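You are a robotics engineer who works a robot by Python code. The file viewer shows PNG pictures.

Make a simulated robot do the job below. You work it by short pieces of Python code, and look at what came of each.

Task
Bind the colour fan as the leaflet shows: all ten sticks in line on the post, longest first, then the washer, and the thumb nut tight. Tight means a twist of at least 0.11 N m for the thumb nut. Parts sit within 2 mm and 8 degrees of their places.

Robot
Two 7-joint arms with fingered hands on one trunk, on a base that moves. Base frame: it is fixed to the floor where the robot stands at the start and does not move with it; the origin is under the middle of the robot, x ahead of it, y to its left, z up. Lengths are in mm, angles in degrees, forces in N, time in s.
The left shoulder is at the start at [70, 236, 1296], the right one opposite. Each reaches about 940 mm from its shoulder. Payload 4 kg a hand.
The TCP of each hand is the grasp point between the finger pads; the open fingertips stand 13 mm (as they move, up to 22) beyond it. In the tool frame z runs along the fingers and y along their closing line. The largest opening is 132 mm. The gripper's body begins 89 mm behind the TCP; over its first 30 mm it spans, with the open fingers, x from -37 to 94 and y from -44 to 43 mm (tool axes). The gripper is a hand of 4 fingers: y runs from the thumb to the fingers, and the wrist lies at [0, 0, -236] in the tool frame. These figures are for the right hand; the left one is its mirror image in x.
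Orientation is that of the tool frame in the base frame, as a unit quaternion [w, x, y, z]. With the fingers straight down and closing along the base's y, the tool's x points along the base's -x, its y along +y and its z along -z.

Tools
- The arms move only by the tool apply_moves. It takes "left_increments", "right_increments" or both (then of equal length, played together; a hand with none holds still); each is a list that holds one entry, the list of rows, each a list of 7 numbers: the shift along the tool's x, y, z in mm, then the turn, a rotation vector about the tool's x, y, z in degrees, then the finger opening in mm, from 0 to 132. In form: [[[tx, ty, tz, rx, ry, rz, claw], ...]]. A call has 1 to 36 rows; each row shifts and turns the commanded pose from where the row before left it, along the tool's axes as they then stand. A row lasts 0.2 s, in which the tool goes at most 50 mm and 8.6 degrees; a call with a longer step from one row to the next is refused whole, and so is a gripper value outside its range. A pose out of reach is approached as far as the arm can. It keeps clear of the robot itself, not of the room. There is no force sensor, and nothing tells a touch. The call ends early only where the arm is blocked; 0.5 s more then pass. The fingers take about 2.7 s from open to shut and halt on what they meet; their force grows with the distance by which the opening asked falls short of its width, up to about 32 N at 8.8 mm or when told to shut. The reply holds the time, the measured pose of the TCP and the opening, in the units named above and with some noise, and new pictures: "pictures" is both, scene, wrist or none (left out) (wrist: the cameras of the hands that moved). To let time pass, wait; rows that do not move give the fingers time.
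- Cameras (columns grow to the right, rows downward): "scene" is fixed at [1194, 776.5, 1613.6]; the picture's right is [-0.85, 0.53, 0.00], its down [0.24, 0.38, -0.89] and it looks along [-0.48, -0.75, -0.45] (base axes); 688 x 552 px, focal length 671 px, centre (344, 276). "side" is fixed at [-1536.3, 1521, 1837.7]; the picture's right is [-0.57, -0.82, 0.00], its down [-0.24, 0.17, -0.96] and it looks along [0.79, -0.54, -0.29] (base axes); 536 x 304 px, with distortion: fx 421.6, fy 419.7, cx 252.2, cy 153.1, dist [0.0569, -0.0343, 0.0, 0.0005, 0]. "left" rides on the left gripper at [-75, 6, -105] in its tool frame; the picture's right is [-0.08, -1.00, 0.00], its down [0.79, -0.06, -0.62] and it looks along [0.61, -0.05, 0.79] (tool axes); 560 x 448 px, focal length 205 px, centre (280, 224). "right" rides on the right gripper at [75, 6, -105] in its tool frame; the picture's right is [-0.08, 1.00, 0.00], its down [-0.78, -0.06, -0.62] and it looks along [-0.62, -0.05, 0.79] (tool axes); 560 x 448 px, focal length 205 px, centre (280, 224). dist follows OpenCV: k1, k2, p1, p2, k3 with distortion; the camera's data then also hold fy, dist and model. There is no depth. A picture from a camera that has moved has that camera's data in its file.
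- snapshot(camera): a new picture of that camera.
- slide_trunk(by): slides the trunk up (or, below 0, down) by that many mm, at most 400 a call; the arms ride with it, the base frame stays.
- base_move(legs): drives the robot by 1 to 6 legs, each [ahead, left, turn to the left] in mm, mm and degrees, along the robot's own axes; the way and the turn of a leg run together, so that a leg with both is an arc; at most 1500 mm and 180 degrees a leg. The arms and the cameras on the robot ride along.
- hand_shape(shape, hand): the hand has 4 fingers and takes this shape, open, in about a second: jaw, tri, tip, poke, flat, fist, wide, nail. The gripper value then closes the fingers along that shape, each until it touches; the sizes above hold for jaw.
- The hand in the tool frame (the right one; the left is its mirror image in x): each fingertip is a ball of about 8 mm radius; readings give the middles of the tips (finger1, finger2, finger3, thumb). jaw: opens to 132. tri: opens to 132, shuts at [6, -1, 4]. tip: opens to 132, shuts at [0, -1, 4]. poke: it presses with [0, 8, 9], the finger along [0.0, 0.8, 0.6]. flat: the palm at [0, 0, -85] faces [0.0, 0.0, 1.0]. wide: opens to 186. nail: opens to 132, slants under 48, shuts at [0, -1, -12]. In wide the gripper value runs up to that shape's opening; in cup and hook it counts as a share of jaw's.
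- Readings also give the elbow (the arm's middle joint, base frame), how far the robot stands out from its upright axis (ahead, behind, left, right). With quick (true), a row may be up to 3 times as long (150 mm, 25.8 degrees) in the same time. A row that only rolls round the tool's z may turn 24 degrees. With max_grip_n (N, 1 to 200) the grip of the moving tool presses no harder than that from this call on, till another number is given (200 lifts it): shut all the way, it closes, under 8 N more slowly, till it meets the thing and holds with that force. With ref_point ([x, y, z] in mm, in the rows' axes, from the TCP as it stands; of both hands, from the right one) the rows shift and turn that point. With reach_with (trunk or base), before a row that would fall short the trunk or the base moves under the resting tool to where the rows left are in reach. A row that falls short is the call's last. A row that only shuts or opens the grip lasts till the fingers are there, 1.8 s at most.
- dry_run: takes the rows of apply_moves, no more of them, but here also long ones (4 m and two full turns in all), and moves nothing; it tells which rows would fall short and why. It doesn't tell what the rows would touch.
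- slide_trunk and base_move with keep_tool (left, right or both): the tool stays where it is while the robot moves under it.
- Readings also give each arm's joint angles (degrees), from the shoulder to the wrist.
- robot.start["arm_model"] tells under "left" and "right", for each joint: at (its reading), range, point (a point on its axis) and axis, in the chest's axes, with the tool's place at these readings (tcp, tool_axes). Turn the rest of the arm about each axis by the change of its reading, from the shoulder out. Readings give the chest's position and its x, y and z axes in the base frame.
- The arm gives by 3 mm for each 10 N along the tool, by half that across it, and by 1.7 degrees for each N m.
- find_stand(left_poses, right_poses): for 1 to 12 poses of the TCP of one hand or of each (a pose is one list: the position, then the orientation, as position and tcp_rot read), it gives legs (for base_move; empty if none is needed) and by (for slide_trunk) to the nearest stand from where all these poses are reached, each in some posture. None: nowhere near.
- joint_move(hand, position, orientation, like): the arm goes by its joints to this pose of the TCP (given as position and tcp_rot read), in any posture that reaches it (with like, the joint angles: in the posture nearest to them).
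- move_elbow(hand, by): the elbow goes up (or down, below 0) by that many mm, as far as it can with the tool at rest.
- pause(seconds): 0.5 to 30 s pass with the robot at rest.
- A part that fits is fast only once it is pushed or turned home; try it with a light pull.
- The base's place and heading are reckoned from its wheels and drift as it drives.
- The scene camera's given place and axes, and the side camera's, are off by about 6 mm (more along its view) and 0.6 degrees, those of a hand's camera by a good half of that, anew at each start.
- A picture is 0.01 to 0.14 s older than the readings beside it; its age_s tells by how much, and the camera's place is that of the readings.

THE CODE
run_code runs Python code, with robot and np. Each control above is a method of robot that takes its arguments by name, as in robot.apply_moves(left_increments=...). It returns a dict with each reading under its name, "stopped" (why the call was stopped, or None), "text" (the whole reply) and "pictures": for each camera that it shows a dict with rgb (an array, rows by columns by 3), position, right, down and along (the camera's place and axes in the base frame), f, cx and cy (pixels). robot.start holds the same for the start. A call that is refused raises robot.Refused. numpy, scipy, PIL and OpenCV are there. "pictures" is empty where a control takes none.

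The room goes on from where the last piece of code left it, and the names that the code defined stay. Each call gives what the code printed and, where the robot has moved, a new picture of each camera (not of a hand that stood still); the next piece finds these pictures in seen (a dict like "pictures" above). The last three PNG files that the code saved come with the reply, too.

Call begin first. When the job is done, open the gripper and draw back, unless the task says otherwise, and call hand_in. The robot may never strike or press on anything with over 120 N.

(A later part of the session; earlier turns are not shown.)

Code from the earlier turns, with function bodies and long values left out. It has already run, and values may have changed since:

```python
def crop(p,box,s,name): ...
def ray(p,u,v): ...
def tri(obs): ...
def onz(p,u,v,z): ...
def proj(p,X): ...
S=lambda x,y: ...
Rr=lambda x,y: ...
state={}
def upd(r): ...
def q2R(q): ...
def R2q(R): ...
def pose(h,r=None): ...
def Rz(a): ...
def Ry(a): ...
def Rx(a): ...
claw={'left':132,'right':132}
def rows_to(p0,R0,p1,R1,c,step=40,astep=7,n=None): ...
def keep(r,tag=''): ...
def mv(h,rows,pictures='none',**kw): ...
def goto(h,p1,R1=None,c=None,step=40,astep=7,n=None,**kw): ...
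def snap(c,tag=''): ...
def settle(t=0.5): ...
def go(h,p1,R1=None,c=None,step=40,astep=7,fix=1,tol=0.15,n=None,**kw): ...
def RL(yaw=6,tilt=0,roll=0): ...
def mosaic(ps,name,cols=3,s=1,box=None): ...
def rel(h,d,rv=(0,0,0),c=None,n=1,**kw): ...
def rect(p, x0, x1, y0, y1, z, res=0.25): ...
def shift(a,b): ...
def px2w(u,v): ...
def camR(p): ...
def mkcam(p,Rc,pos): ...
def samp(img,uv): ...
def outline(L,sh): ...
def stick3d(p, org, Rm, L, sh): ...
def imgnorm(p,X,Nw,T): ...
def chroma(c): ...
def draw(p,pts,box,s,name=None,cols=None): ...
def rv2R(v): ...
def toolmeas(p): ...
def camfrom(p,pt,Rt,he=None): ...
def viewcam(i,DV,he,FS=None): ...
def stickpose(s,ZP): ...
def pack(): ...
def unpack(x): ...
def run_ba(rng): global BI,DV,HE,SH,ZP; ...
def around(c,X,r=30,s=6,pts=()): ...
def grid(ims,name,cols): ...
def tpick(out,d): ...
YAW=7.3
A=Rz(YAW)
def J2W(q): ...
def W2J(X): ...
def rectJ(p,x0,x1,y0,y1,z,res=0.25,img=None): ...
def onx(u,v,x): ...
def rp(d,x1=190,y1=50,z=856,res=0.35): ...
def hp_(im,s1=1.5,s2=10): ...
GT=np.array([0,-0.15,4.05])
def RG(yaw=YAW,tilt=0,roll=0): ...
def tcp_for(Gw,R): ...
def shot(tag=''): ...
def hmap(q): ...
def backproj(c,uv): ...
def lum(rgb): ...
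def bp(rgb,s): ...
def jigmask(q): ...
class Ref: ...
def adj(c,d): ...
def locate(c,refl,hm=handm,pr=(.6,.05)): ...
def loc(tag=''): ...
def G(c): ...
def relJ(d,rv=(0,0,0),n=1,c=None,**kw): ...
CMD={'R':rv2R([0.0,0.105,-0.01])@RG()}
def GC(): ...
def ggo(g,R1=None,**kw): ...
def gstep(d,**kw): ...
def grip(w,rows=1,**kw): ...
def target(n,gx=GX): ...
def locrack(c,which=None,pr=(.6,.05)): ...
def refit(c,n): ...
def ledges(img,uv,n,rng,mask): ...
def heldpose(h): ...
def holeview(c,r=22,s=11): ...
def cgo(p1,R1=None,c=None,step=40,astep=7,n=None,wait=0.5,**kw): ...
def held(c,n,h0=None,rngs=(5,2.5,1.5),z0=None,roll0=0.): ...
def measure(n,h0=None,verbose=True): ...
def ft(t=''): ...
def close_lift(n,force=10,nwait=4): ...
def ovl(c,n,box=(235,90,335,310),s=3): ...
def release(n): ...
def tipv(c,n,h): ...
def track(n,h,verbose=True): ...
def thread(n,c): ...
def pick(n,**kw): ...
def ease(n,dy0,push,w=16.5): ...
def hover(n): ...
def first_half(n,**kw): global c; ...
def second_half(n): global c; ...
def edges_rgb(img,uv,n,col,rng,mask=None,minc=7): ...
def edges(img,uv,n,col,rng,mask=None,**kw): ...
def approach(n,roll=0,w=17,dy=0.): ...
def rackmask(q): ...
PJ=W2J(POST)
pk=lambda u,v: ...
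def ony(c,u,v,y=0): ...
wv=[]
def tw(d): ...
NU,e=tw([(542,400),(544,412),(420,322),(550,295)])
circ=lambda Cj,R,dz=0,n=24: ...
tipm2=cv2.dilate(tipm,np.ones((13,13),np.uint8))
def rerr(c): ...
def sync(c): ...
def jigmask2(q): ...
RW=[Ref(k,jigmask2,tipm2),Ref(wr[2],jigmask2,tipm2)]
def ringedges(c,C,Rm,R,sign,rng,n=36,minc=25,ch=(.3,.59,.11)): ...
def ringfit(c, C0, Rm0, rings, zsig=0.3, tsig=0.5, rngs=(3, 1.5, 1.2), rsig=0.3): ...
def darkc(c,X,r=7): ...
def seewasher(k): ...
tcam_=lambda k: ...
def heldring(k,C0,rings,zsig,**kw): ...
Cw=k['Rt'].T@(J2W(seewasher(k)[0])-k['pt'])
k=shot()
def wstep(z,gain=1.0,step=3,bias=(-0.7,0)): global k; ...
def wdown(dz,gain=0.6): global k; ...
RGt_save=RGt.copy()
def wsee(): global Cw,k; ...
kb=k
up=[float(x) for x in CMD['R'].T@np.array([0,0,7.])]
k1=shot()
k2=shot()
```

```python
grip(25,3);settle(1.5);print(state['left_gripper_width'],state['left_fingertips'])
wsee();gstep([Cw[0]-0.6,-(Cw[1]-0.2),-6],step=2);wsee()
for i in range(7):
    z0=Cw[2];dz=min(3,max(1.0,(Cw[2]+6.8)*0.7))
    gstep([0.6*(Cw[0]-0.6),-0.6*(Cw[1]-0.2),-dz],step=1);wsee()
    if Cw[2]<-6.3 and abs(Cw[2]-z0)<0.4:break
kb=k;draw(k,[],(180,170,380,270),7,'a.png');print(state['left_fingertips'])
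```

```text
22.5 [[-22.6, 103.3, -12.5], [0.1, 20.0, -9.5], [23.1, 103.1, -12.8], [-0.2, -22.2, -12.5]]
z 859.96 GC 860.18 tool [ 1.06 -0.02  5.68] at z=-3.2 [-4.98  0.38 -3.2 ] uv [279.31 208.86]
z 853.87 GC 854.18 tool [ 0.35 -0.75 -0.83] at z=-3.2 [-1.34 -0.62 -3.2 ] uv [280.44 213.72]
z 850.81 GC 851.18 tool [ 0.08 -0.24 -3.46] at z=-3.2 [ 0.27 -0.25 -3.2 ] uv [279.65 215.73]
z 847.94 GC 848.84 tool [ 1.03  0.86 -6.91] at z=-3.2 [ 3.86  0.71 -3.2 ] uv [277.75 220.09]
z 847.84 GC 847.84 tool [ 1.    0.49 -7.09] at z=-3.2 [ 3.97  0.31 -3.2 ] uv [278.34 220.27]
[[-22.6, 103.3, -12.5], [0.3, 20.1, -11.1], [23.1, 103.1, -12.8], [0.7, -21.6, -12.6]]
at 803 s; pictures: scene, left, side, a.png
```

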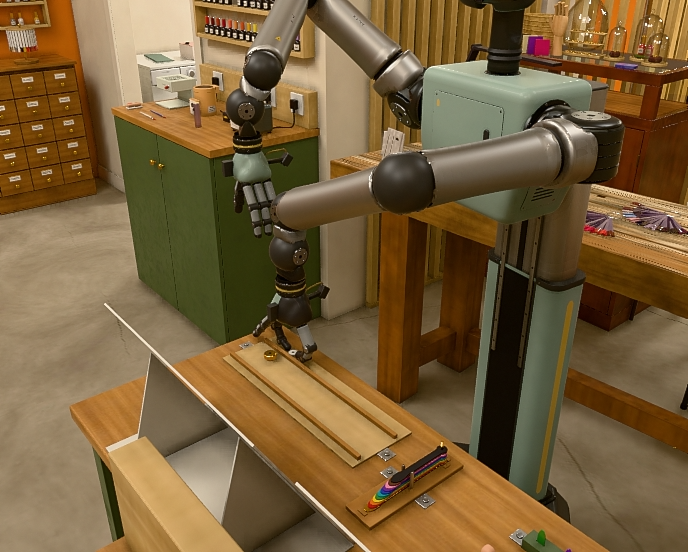

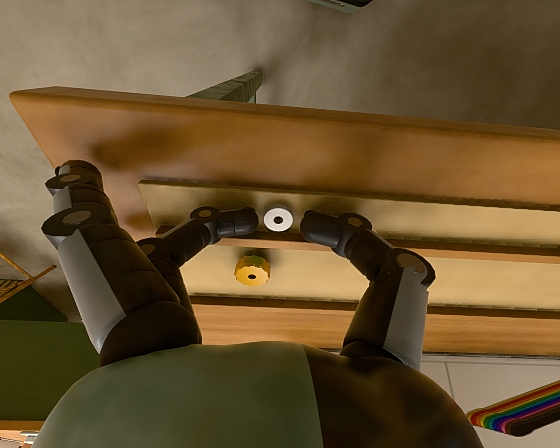

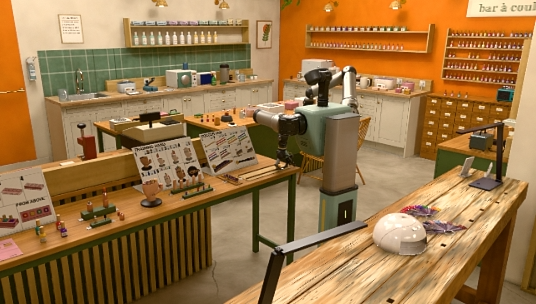

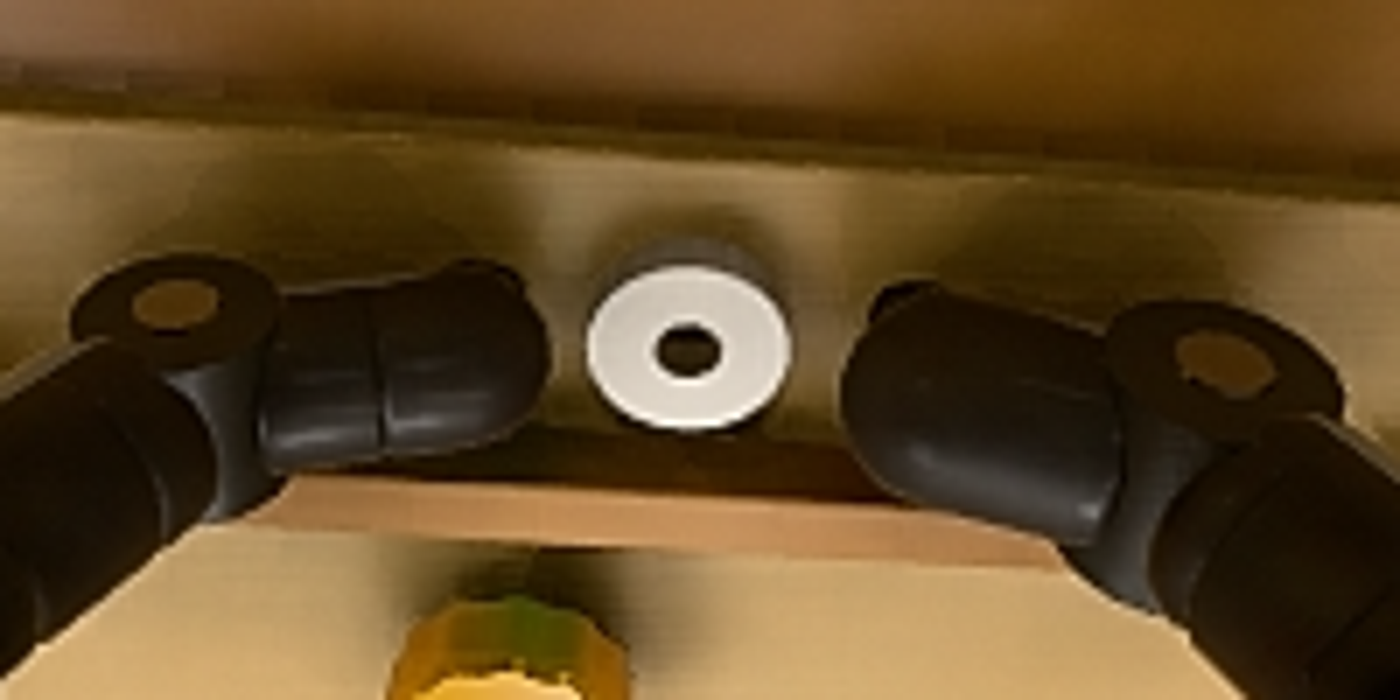

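```python
ks=[kb]
mv('left',[[0,0,0,0,0,0,0]],max_grip_n=5);ft('shut');ks.append(shot())
for i in range(4):
    w0=state['left_gripper_width'];settle();ft();ks.append(shot())
    if abs(state['left_gripper_width']-w0)<1.0:break
gstep([0,0,12],step=6);ft('lifted');ks.append(shot());settle(2);ft();ks.append(shot())
grid([draw(kk,[],(235,185,325,255),6) for kk in ks],'a.png',3)
```

```text
shut 803.8 16.2 [[-22.6, 103.3, -12.5], [0.3, 15.6, -10.8], [23.1, 103.1, -12.8], [-0.4, -16.9, -11.8]]
 804.3 13.7 [[-22.3, 98.9, -8.6], [0.0, 12.7, -11.8], [23.1, 98.1, -8.6], [-0.8, -18.1, -12.4]]
 804.9 12.1 [[-22.8, 93.2, -3.8], [-0.5, 12.1, -10.4], [23.6, 93.2, -3.4], [-0.4, -17.3, -12.8]]
 805.4 12.1 [[-23.2, 90.9, -3.9], [-0.5, 12.1, -10.4], [22.8, 91.4, -3.5], [-0.4, -17.3, -12.8]]
lifted 806.8 9.6 [[-22.9, 85.8, -0.4], [-0.5, 12.1, -10.4], [23.3, 85.1, 0.6], [0.1, -15.5, -12.4]]
 808.8 9.6 [[-22.9, 85.8, -0.4], [-0.5, 12.1, -10.4], [22.9, 83.7, -0.4], [0.1, -15.5, -12.4]]
at 809 s; pictures: scene, left, side, a.png
```

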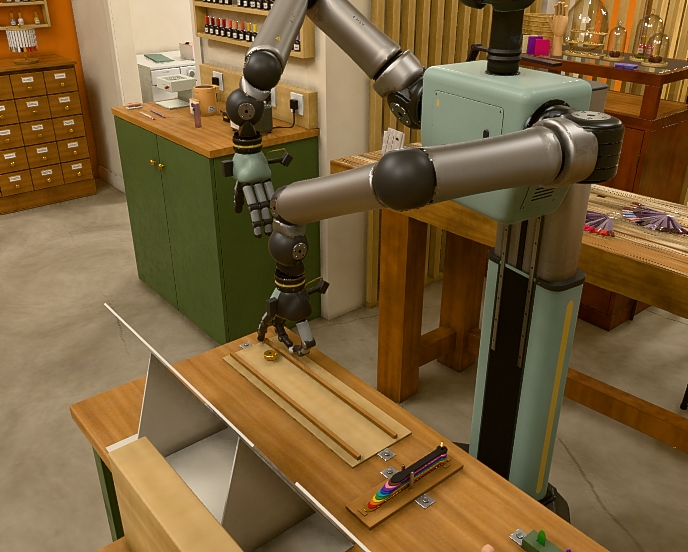

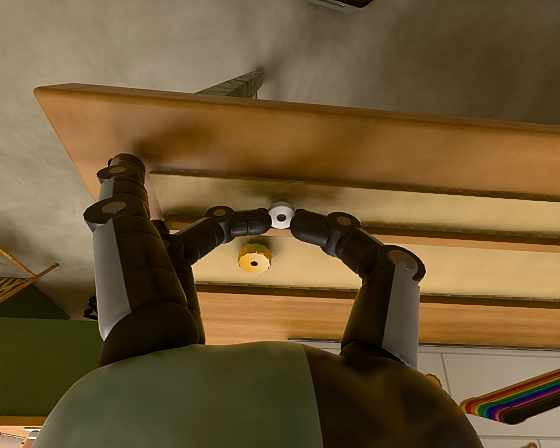

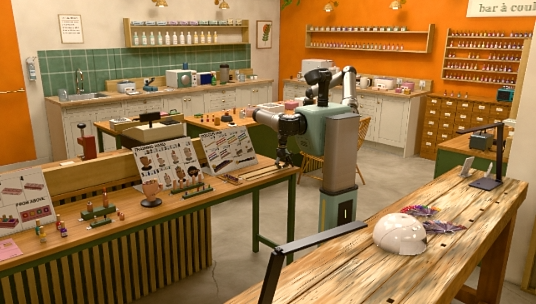

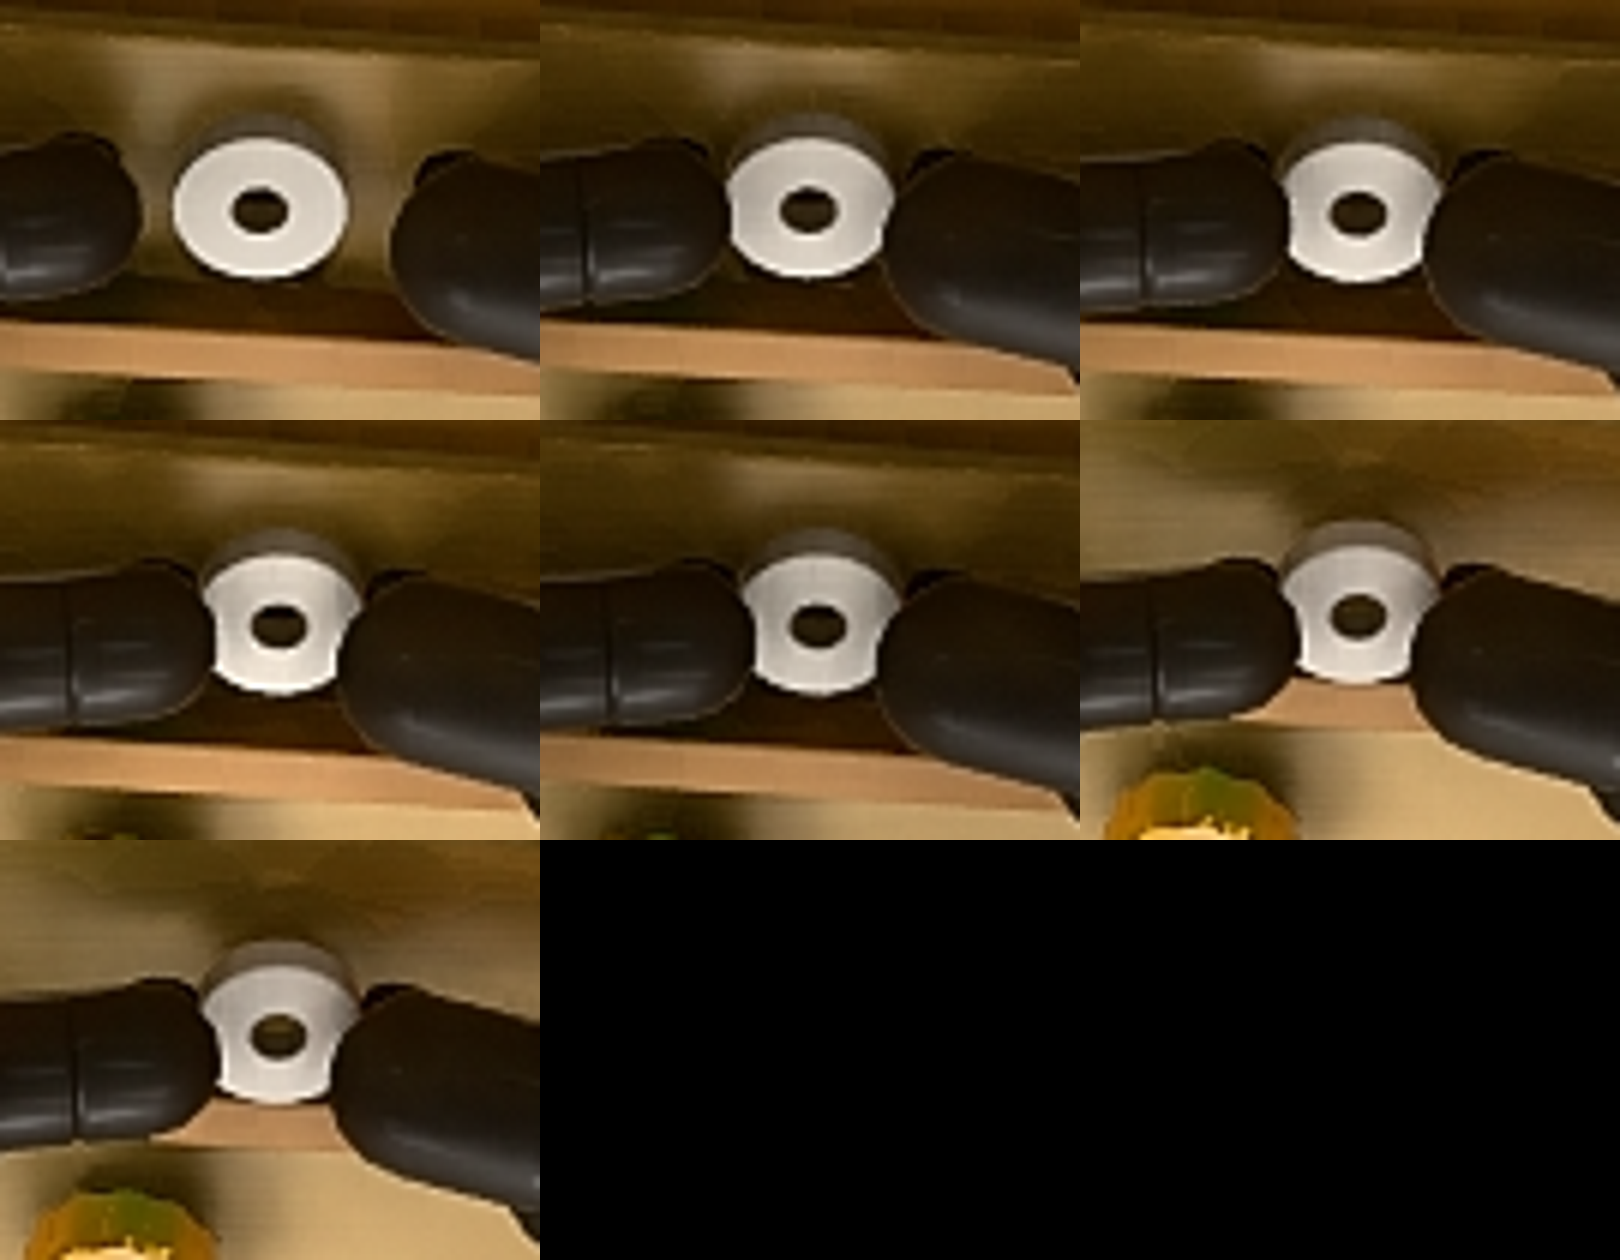

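```python
ringedges0=ringedges
AMASK=[None]
def ringedges(c,C,Rm,R,sign,rng,n=72,minc=18,ch=(.3,.59,.11)):
    a,o,nn=ringedges0(c,C,Rm,R,sign,rng,n,minc,ch)
    if AMASK[0] is not None and R>5:
        m=AMASK[0](np.degrees(a));a,o,nn=a[m],o[m],nn[m]
    return a,o,nn
AMASK[0]=lambda a:(np.abs(a-180)<58)|(a<38)|(a>322)
for kk in ks:
    C,t,rad,n,E=heldring(kk,np.array([0.5,0,-6.5]),[(9.05,-1),(2.92,1)],3,rsig=0.01,tsig=8)
    C2,t2,rad2,n2,E2=heldring(kk,np.array([0.5,0,-6.5]),[(9.05,-1),(2.92,1)],3,rsig=0.01,tsig=0.5)
    print(C,t,n,proj(tcam_(kk),C),'| level',C2)
draw(kk,[e[1] for e in E],(255,195,305,240),18,'a.png');
```

```text
[ 0.74  0.5  -7.44] [-0.15 -0.03] [38, 72] [278.34 220.28] | level [ 0.73  0.5  -7.45]
[ 0.63 -0.4  -7.42] [0.02 0.17] [38, 72] [279.8  220.22] | level [ 0.63 -0.4  -7.43]
[ 1.08 -1.45 -7.35] [-0.35 -0.31] [38, 72] [281.42 220.84] | level [ 0.91 -1.43 -7.59]
[-0.15 -1.43 -7.69] [0.29 1.13] [38, 72] [281.55 219.59] | level [ 0.46 -1.48 -6.88]
[-0.21 -1.31 -7.76] [0.5  1.27] [38, 72] [281.38 219.57] | level [ 0.58 -1.37 -6.7 ]
[ 1.4  -1.48 -3.89] [-1.79  0.07] [38, 72] [281.43 217.92] | level [ 1.36 -1.49 -3.93]
[ 1.59 -1.51 -3.62] [-1.47 -0.19] [38, 72] [281.45 217.92] | level [ 1.41 -1.49 -3.87]
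at 809 s; pictures: a.png
```

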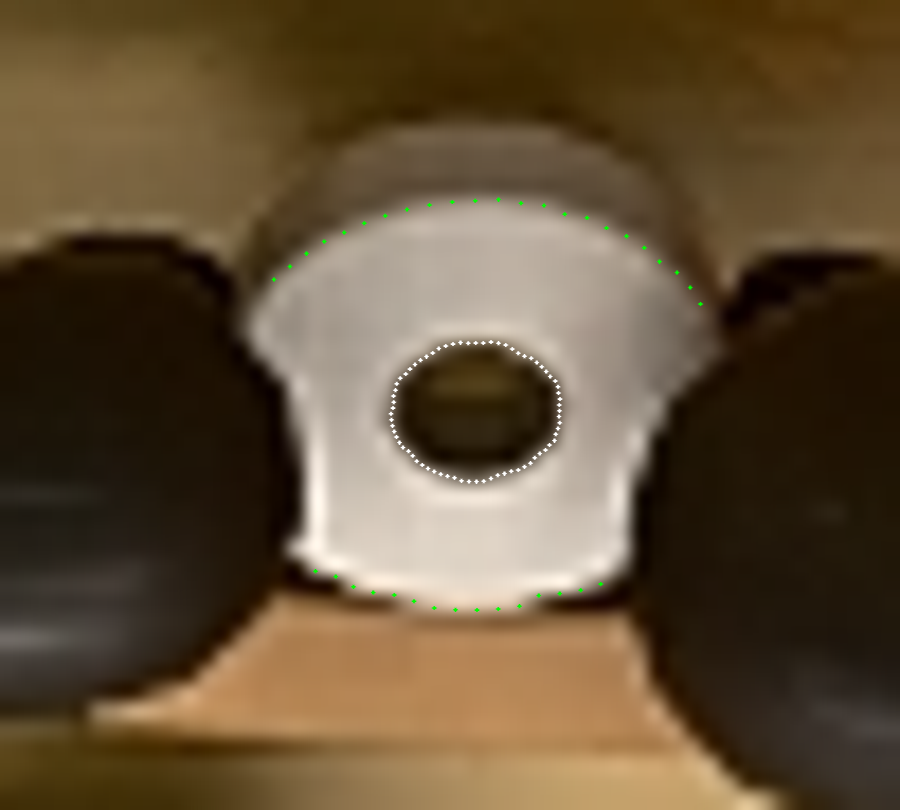

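```python
gstep([10,0,25],step=5);gstep([10,0,25],step=8)
ggo([20,-60,915],step=15);k=shot()
C,t,rad,n,E=heldring(k,np.array([1.2,-1.5,-4.2]),[(9.05,-1),(2.92,1)],3,rsig=0.01,tsig=8);print(C,t,n,proj(tcam_(k),C),G(k)-GC(),rerr(k))
ggo([-1,0,912],step=8)
def wmeasure(zt=-4.3):
    c=locate(shot(),RW,tipm2);tc=tcam_(c)
    C,t,rad,n,E=heldring(c,np.array([1.2,-1.5,-4.2]),[(9.05,-1),(2.92,1)],3,rsig=0.01,tsig=8)
    uv=proj(tc,C);o,d=ray(tc,*uv);Cz=o+d*(zt-o[2])/d[2]
    c['hole']=W2J(c['pt']+c['Rt']@Cz)-[0,0,4];c['uv']=uv
    print('bottom-post',c['hole']-PJ,'fit',C,t,n,'uv',uv,'ncc',round(c['ncc'],2),'G',G(c));return c
c=wmeasure();e=c['hole']-PJ
gstep([-e[0],-e[1],8-e[2]],step=3);c=wmeasure();v1=holeview(c,26,9);e=c['hole']-PJ
gstep([-0.7*e[0],-0.7*e[1],3-e[2]],step=1.5);c=wmeasure()
grid([v1,holeview(c,26,9)],'a.png',2)
```

```text
[ 3.43 -0.59 -0.58] [ 6.94 -1.57] [36, 69] [279.82 217.28] [ 2.58 -0.21  0.13] [-0.08 -0.07 -0.17]
bottom-post [ 2.01  0.97 14.15] fit [ 5.03 -1.78  1.11] [ 0.44 -2.61] [38, 72] uv [281.42 217.81] ncc 0.94 G [  1.12  -0.54 910.05]
bottom-post [0.36 0.01 6.83] fit [ 4.25 -1.72  0.04] [ 0.79 -1.52] [38, 72] uv [281.42 217.82] ncc 0.95 G [ -0.55  -1.49 902.72]
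bottom-post [ 0.54 -0.47  2.74] fit [ 3.43 -1.67 -1.06] [-0.37 -0.78] [38, 72] uv [281.46 217.83] ncc 0.95 G [ -0.37  -2.01 898.63]
at 824 s; pictures: scene, left, side, a.png
```

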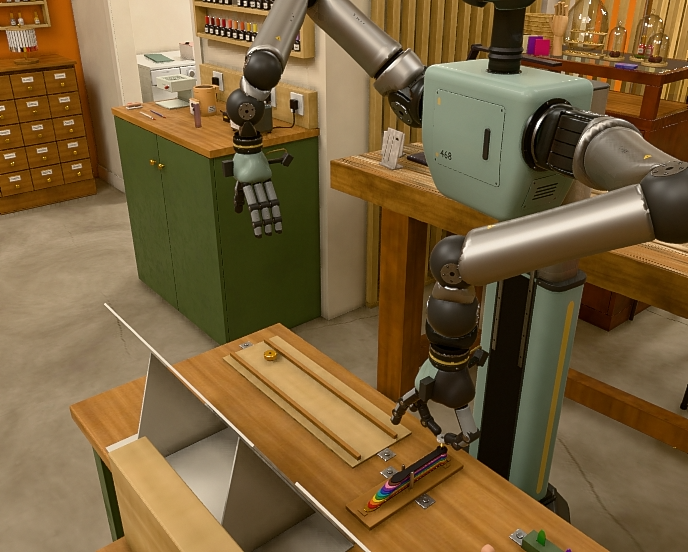

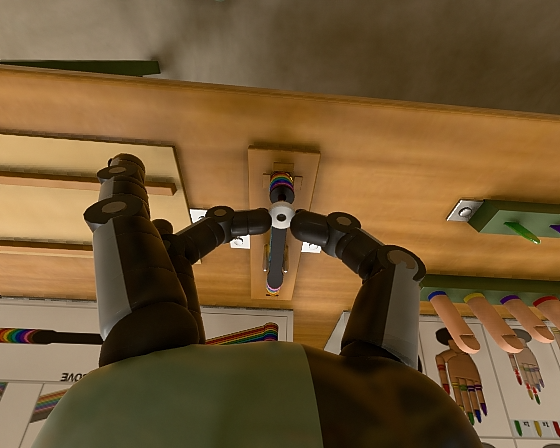

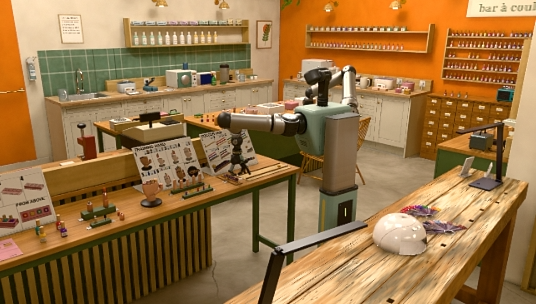

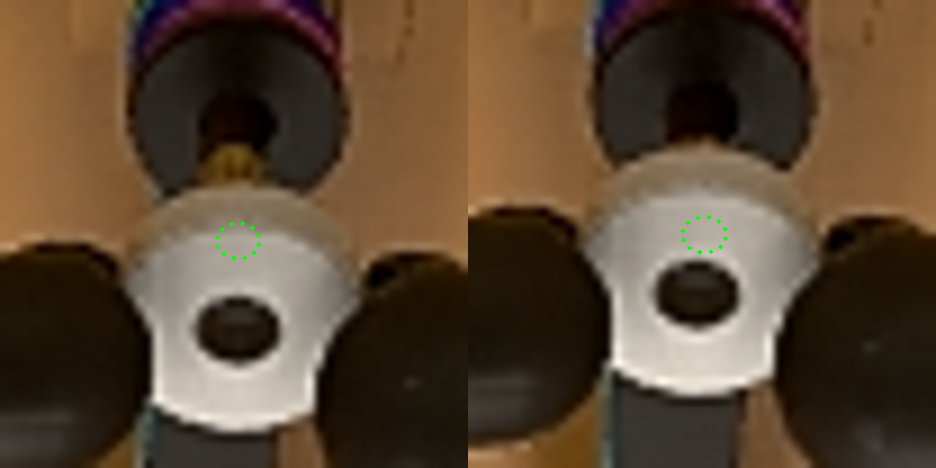

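```python
vs=[];ZT=-5.0
c=wmeasure(ZT)
for i in range(5):
    e=c['hole']-PJ
    gstep([-0.6*e[0],-0.6*e[1],-1.5]);c=wmeasure(ZT);vs.append(holeview(c,22,7))
    if np.linalg.norm(c['uv']-[281.44,217.82])>1.2:break
grid(vs,'a.png',5)
```

```text
bottom-post [ 0.02 -0.52  3.44] fit [ 3.28 -1.65 -1.26] [-0.26 -0.79] [38, 72] uv [281.45 217.83] ncc 0.95 G [ -0.37  -2.01 898.64]
bottom-post [-0.34 -0.37  1.68] fit [ 3.12 -1.63 -1.46] [ 0.67 -0.72] [38, 72] uv [281.43 217.81] ncc 0.94 G [ -0.71  -1.83 896.87]
bottom-post [-0.22  0.63 -0.14] fit [ 4.56 -1.77  0.45] [-0.16 -2.12] [37, 69] uv [281.45 217.84] ncc 0.94 G [ -0.61  -0.86 895.05]
bottom-post [-0.07  0.28 -1.94] fit [ 1.08 -1.58 -4.45] [-0.85  1.85] [38, 64] uv [281.63 218.06] ncc 0.94 G [ -0.63  -1.34 893.26]
bottom-post [-0.11 -0.18 -2.82] fit [ 8.1  -2.17  5.54] [ 0.08 -8.37] [37, 72] uv [281.61 217.55] ncc 0.94 G [ -0.27  -1.74 892.37]
bottom-post [-0.21 -0.12 -4.4 ] fit [ 2.5  -1.66 -2.31] [-2.21  0.34] [38, 72] uv [281.57 217.83] ncc 0.93 G [ -0.6   -1.68 890.79]
at 830 s; pictures: scene, left, side, a.png
```

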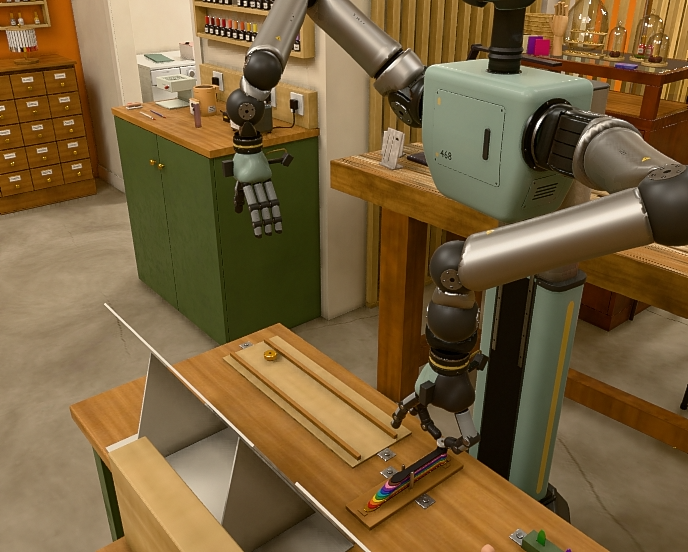

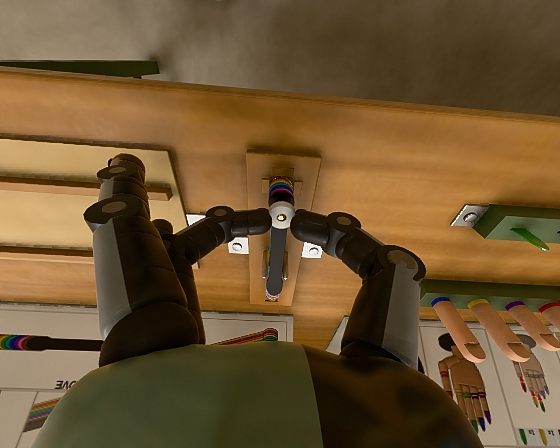

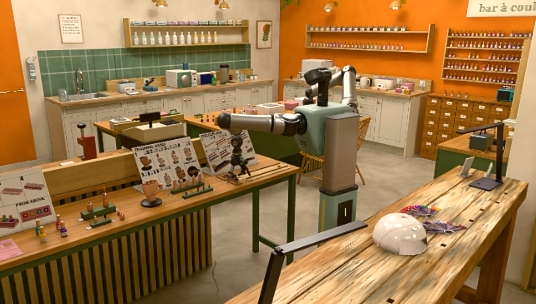

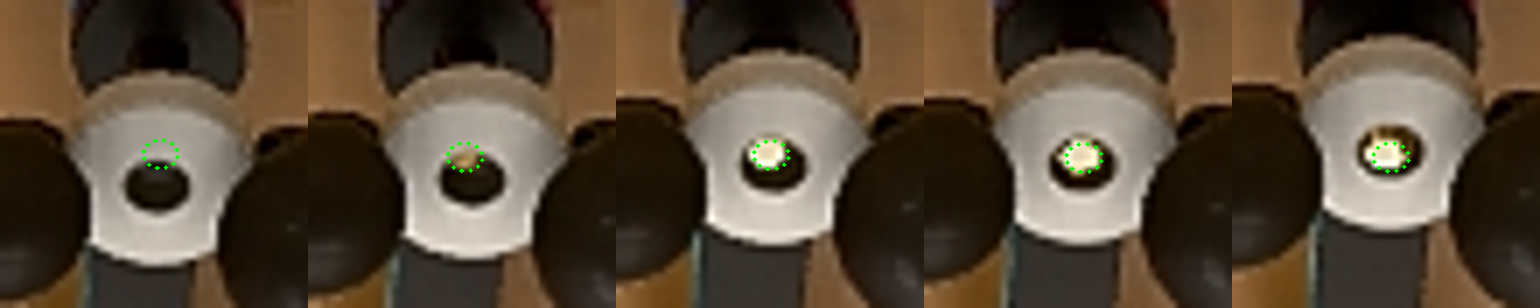

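```python
Cfix=c['Rt'].T@(J2W(c['hole'])-c['pt']);vs=[]
for dz in (2.5,2.5,2.5,2.0):
    e=c['hole']-PJ
    gstep([-0.5*e[0],-0.5*e[1],-dz],step=1.3);c=locate(shot(),RW,tipm2);c['hole']=W2J(c['pt']+c['Rt']@Cfix);print(c['hole']-PJ,c['ncc']);vs.append(holeview(c,22,7))
grip(28,3,max_grip_n=10);settle(1);gstep([0,0,35],step=6);c=locate(shot(),RW,tipm2);vs.append(holeview(c,22,7))
grid(vs,'a.png',5)
```

```text
[-0.43 -0.24 -6.79] 0.9327087546049547
[ 0.7   0.92 -8.38] 0.9377179499489209
[  0.59   0.63 -11.07] 0.9324536297610768
[  0.03   0.92 -13.91] 0.9043394133788982
at 840 s; pictures: scene, left, side, a.png
```

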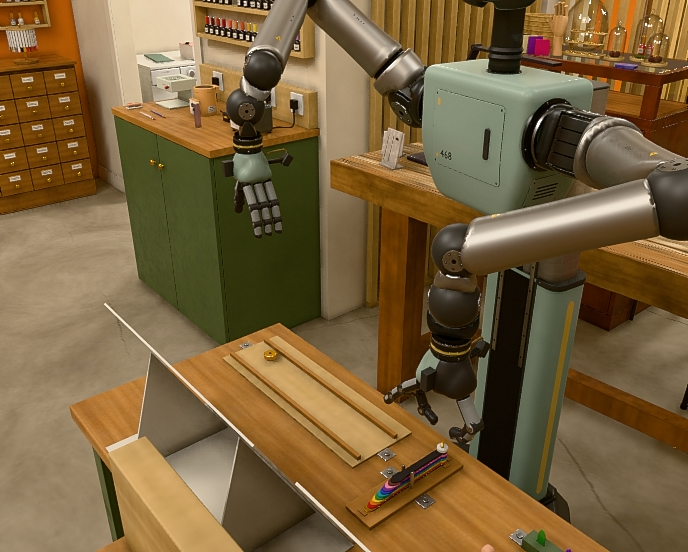

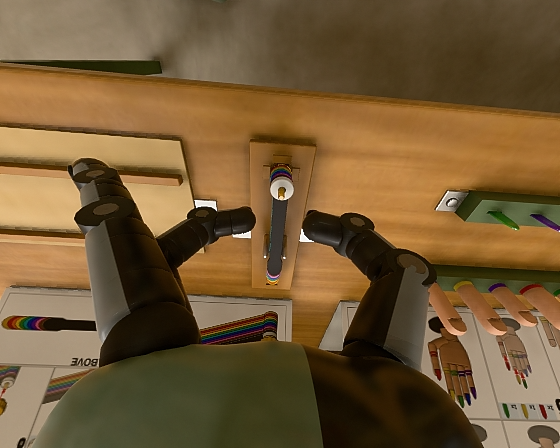

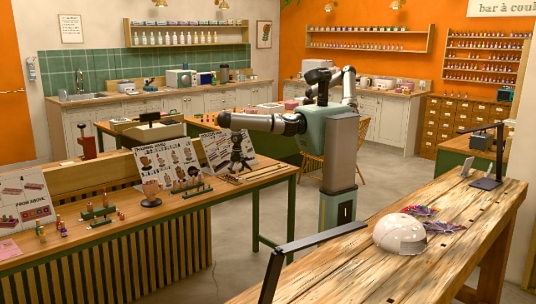

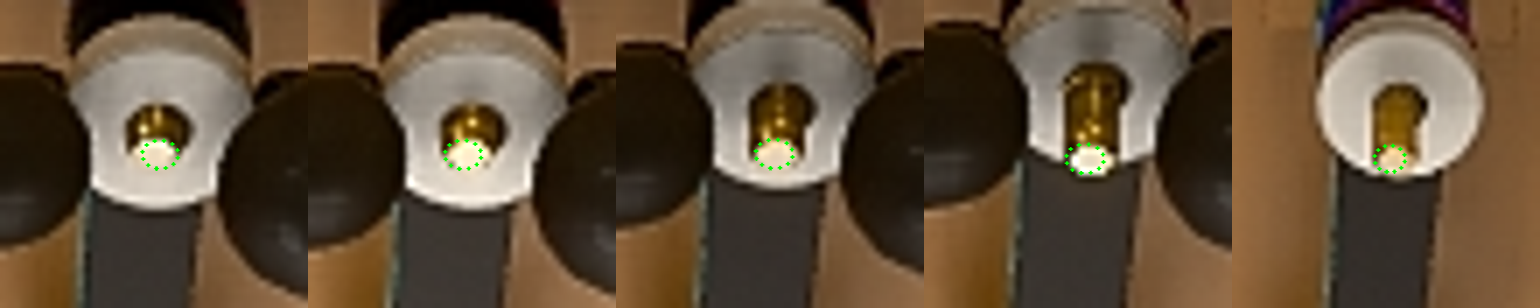

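```python
AMASK[0]=None;RGt=RGt_save
gstep([0,0,940-GC()[2]],step=10);ggo([45,-150,940],RG(),step=20)
upd(robot.hand_shape(shape='tri',hand='left'));claw['left']=132;grip(40,2)
ZN=868.8
def seenut(k,guess=None):
    C0=onz(k,*darkc(k,J2W(NU if guess is None else guess),9),ZN);C,t,rad,n,E=ringfit(k,C0,A,[(2.4,1)],zsig=0.01,tsig=0.01,rngs=(2,1.2))
    return W2J(C),rad,n,proj(k,C)
nv=[]
for g,R in [([110,-425,915],RG()),([60,-425,905],RG(YAW+15))]:
    ggo(g,R,step=18);k=shot();print(G(k)-GC(),rerr(k),state['left_joint angles'],seenut(k));nv.append(k)
obs=[(kk,*seenut(kk)[3]) for kk in nv+wv+[kb]];X,e=tri(obs);print(W2J(X),e)
print(state['left_fingertips'])
grid([around(kk,X,30,8,[circ(W2J(X),12.3),circ(W2J(X),2.4)])[0] for kk in nv],'a.png',2)
```

```text
cgo: off by [ 5.1  -2.97 -1.15]
[ 4.38 -3.23 -0.98] [-0.23 -0.11 -0.04] [93.1, -9.0, -114.5, 50.8, -68.1, 18.9, 70.6] (array([  44.13, -429.02,  868.8 ]), array([2.86]), [72], array([292.31,  75.29]))
[ 1.03  1.54 -1.17] [ 0.01 -0.28 -0.11] [91.0, -2.8, -107.9, 67.8, -69.9, 6.9, 94.4] (array([  43.1 , -427.66,  868.8 ]), array([2.81]), [72], array([285.55, 161.98]))
[  43.64 -428.59  869.03] [0.6, 1.1, 0.8, 0.3, 0.6, 0.7, 0.2]
[[-22.5, 28.1, 5.1], [0.0, 28.6, 5.2], [23.1, 99.7, -8.7], [-0.4, -30.1, 2.4]]
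at 854 s; pictures: scene, left, side, a.png
```

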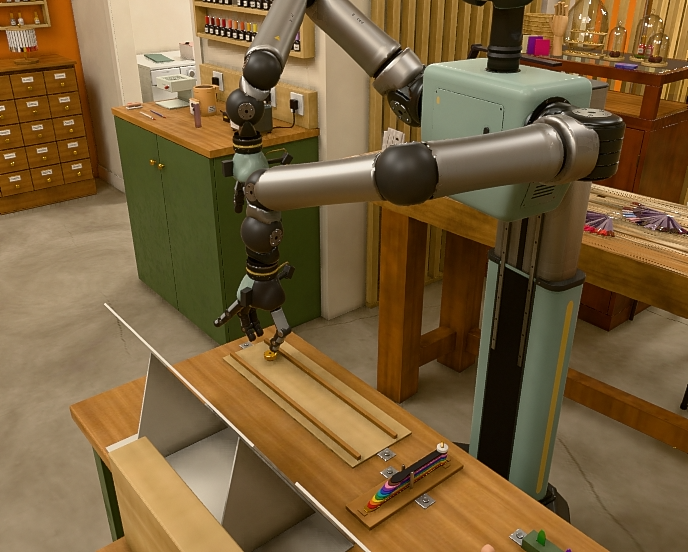

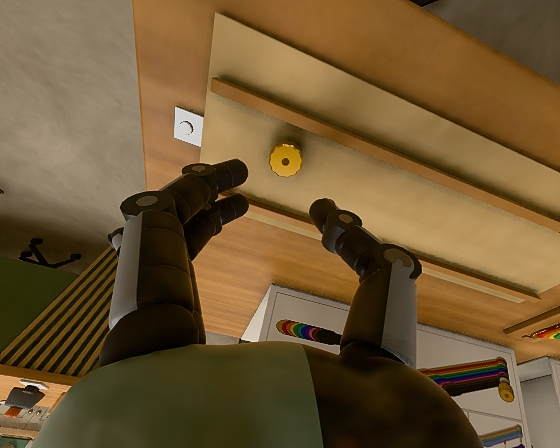

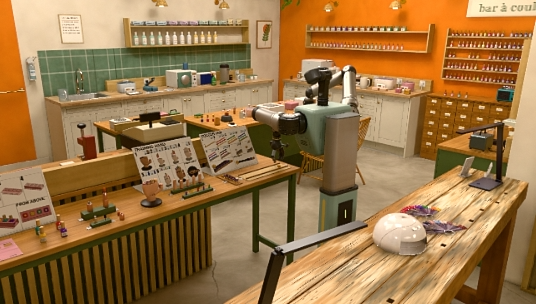

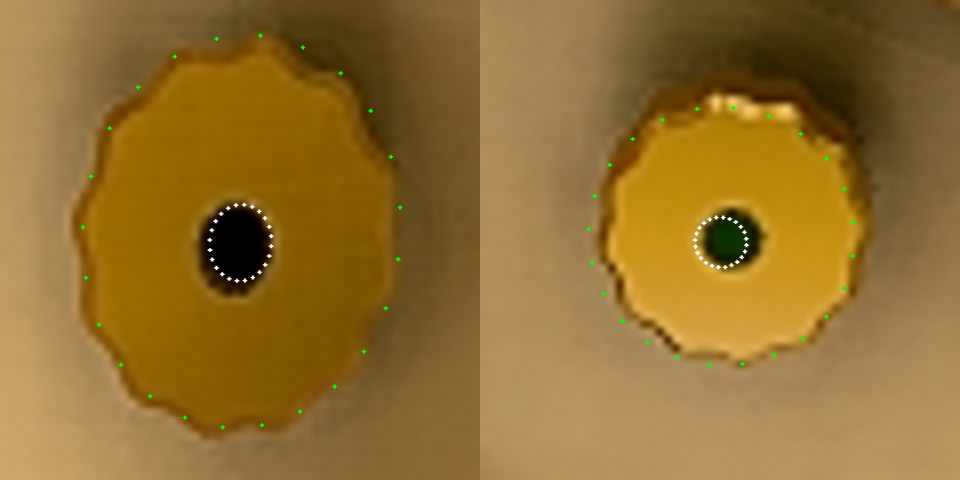

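```python
ZN=869.0;NU=W2J(X);NT=np.array([-9.5,-0.3])
def nsee(verbose=True):
    global k,Cn
    k=shot();w,rad,n,uv=seenut(k);Cn=k['Rt'].T@(J2W(w)-k['pt'])
    if verbose:print('z',round(G(k)[2],2),'GC',round(GC()[2],2),'nut in tool',Cn,'uv',uv,rad,n)
    return w
def nstep(z,gain=0.8,step=3):
    w=seenut(k)[0];Rt=k['Rt']
    want=W2J(J2W([w[0],w[1],z])-Rt@(np.r_[NT,GT[2]]-GT));e=want-G(k);gstep([e[0]*gain,e[1]*gain,z-G(k)[2]],step=step);nsee()
sync(k);ggo(GC(),RG(YAW+15),c=30);nsee()
nstep(888,1,6);nstep(877);nstep(871);nstep(867.6,0.7,1.5)
draw(k,[],(180,140,380,260),7,'a.png');print(state['left_fingertips'])
```

```text
z 903.43 GC 903.83 nut in tool [-18.51  -3.21  38.26] uv [286.01 162.43] [2.8] [72]
z 887.13 GC 888.4 nut in tool [-10.25  -1.5   22.08] uv [282.84 182.52] [2.76] [72]
z 878.97 GC 878.28 nut in tool [-9.09 -0.66 14.03] uv [281.51 189.52] [2.78] [72]
z 870.91 GC 870.3 nut in tool [-8.52  0.07  6.  ] uv [280.32 196.33] [2.78] [72]
z 867.37 GC 866.99 nut in tool [-10.13  -0.83   2.39] uv [281.94 197.17] [2.72] [72]
[[-23.0, 23.6, 5.9], [0.1, 22.8, 4.9], [22.7, 101.9, -10.8], [-0.1, -25.1, 4.3]]
at 862 s; pictures: scene, left, side, a.png
```

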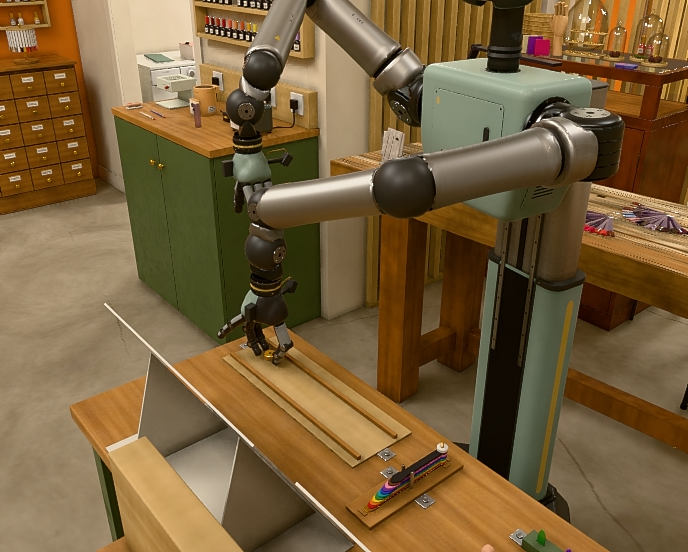

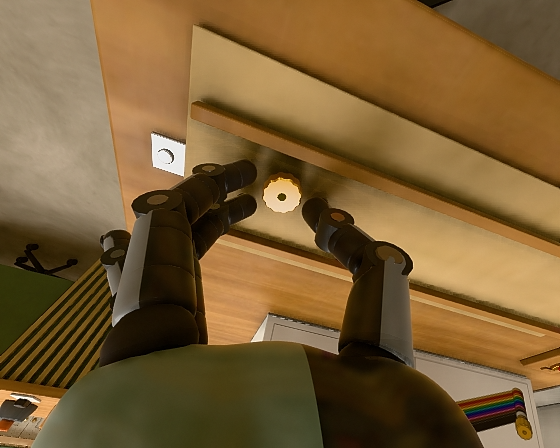

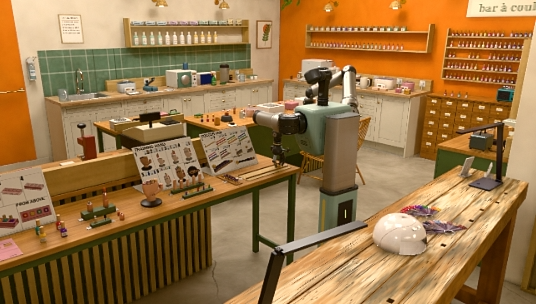

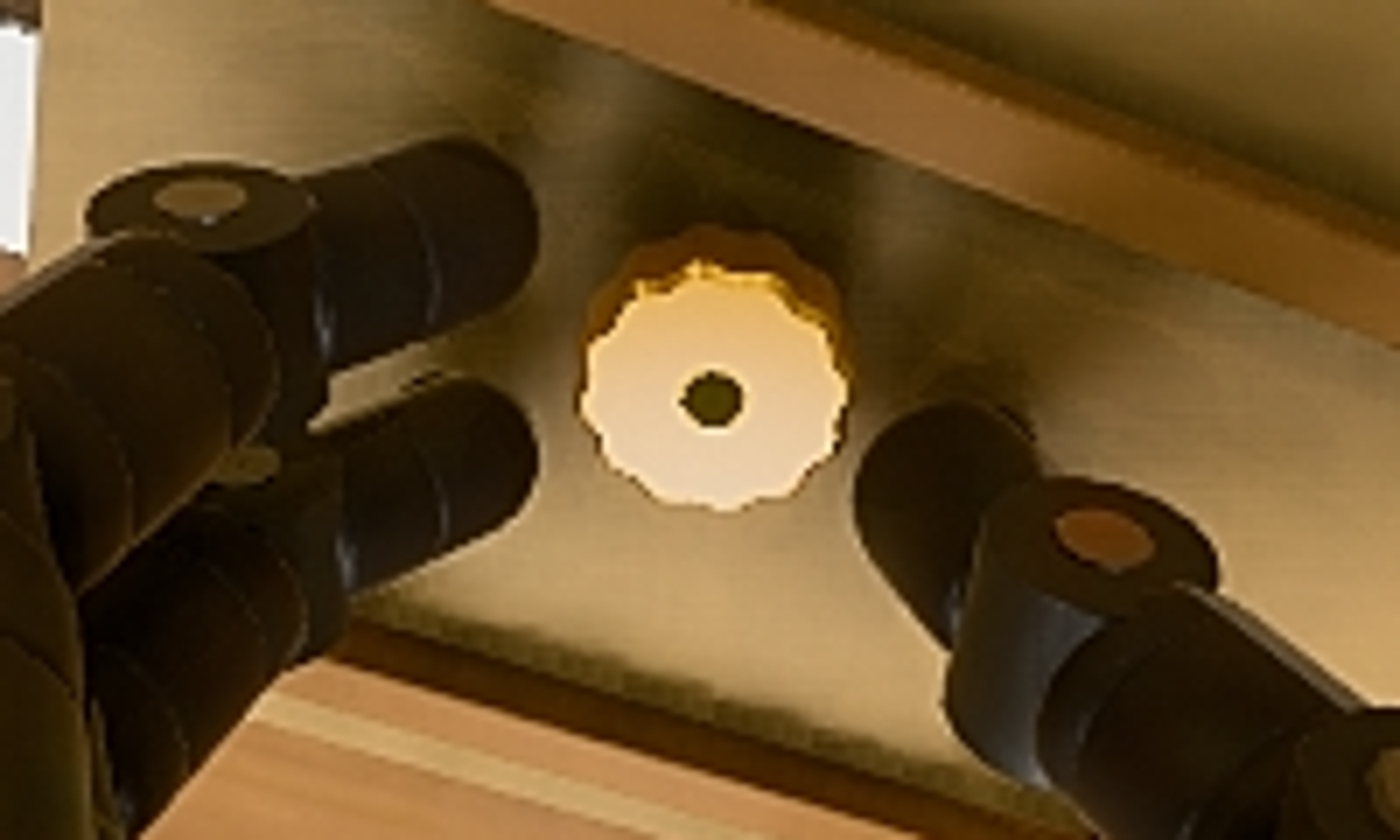

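```python
NT=np.array([-9.0,-0.3]);nstep(866.5,0.8,1);nsee();kb=k;Cb=Cn.copy()
ks=[kb]
mv('left',[[0,0,0,0,0,0,0]],max_grip_n=7);ft('shut');ks.append(shot())
for i in range(5):
    w0=np.array(state['left_fingertips'])[[0,1,3],1];settle();ft();
    if np.abs(np.array(state['left_fingertips'])[[0,1,3],1]-w0).max()<0.5:break
nsee();ks.append(k);Cg=Cn.copy()
gstep([0,0,8],step=3);ft('lifted');ks.append(shot());settle(2);ft();ks.append(shot())
grid([draw(kk,[],(230,150,330,240),5) for kk in ks],'a.png',3)
def nutuv(k,guess):
    tc=tcam_(k);C0=np.array(guess,float);u,v=darkc(tc,C0,7);o,d=ray(tc,u,v);C0=o+d*(C0[2]-o[2])/d[2]
    C,t,rad,n,E=ringfit(tc,C0,RGt,[(2.78,1)],zsig=0.01,tsig=0.01,rngs=(2,1.2));return C,proj(tc,C)
for kk in ks:print(*nutuv(kk,Cb))
```

```text
z 868.17 GC 866.13 nut in tool [-8.79 -0.39  3.22] uv [281.06 198.27] [2.74] [72]
z 868.17 GC 866.13 nut in tool [-8.79 -0.39  3.22] uv [281.06 198.27] [2.75] [72]
shut 863.8 12.1 [[-22.3, 13.8, 4.6], [0.1, 15.1, 6.0], [23.1, 101.2, -10.8], [0.1, -17.1, 3.8]]
 864.3 12.6 [[-22.3, 13.8, 4.6], [0.1, 15.1, 6.0], [23.3, 91.7, -3.3], [0.1, -17.1, 3.8]]
z 867.42 GC 866.13 nut in tool [-10.53   0.16   2.51] uv [280.41 196.42] [2.75] [72]
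lifted 865.8 12.6 [[-22.3, 13.8, 4.6], [0.1, 15.1, 6.0], [22.7, 85.5, 1.8], [0.1, -17.1, 3.8]]
 867.8 12.6 [[-22.3, 13.8, 4.6], [0.1, 15.1, 6.0], [22.7, 85.5, 1.8], [0.1, -17.1, 3.8]]
[-8.78 -0.39  3.24] [281.06 198.27]
[-10.14  -0.1    3.21] [280.79 196.41]
[-10.11   0.13   3.23] [280.42 196.42]
[-10.17   0.14   3.23] [280.41 196.33]
[-10.17   0.14   3.23] [280.41 196.33]
at 868 s; pictures: scene, left, side, a.png
```

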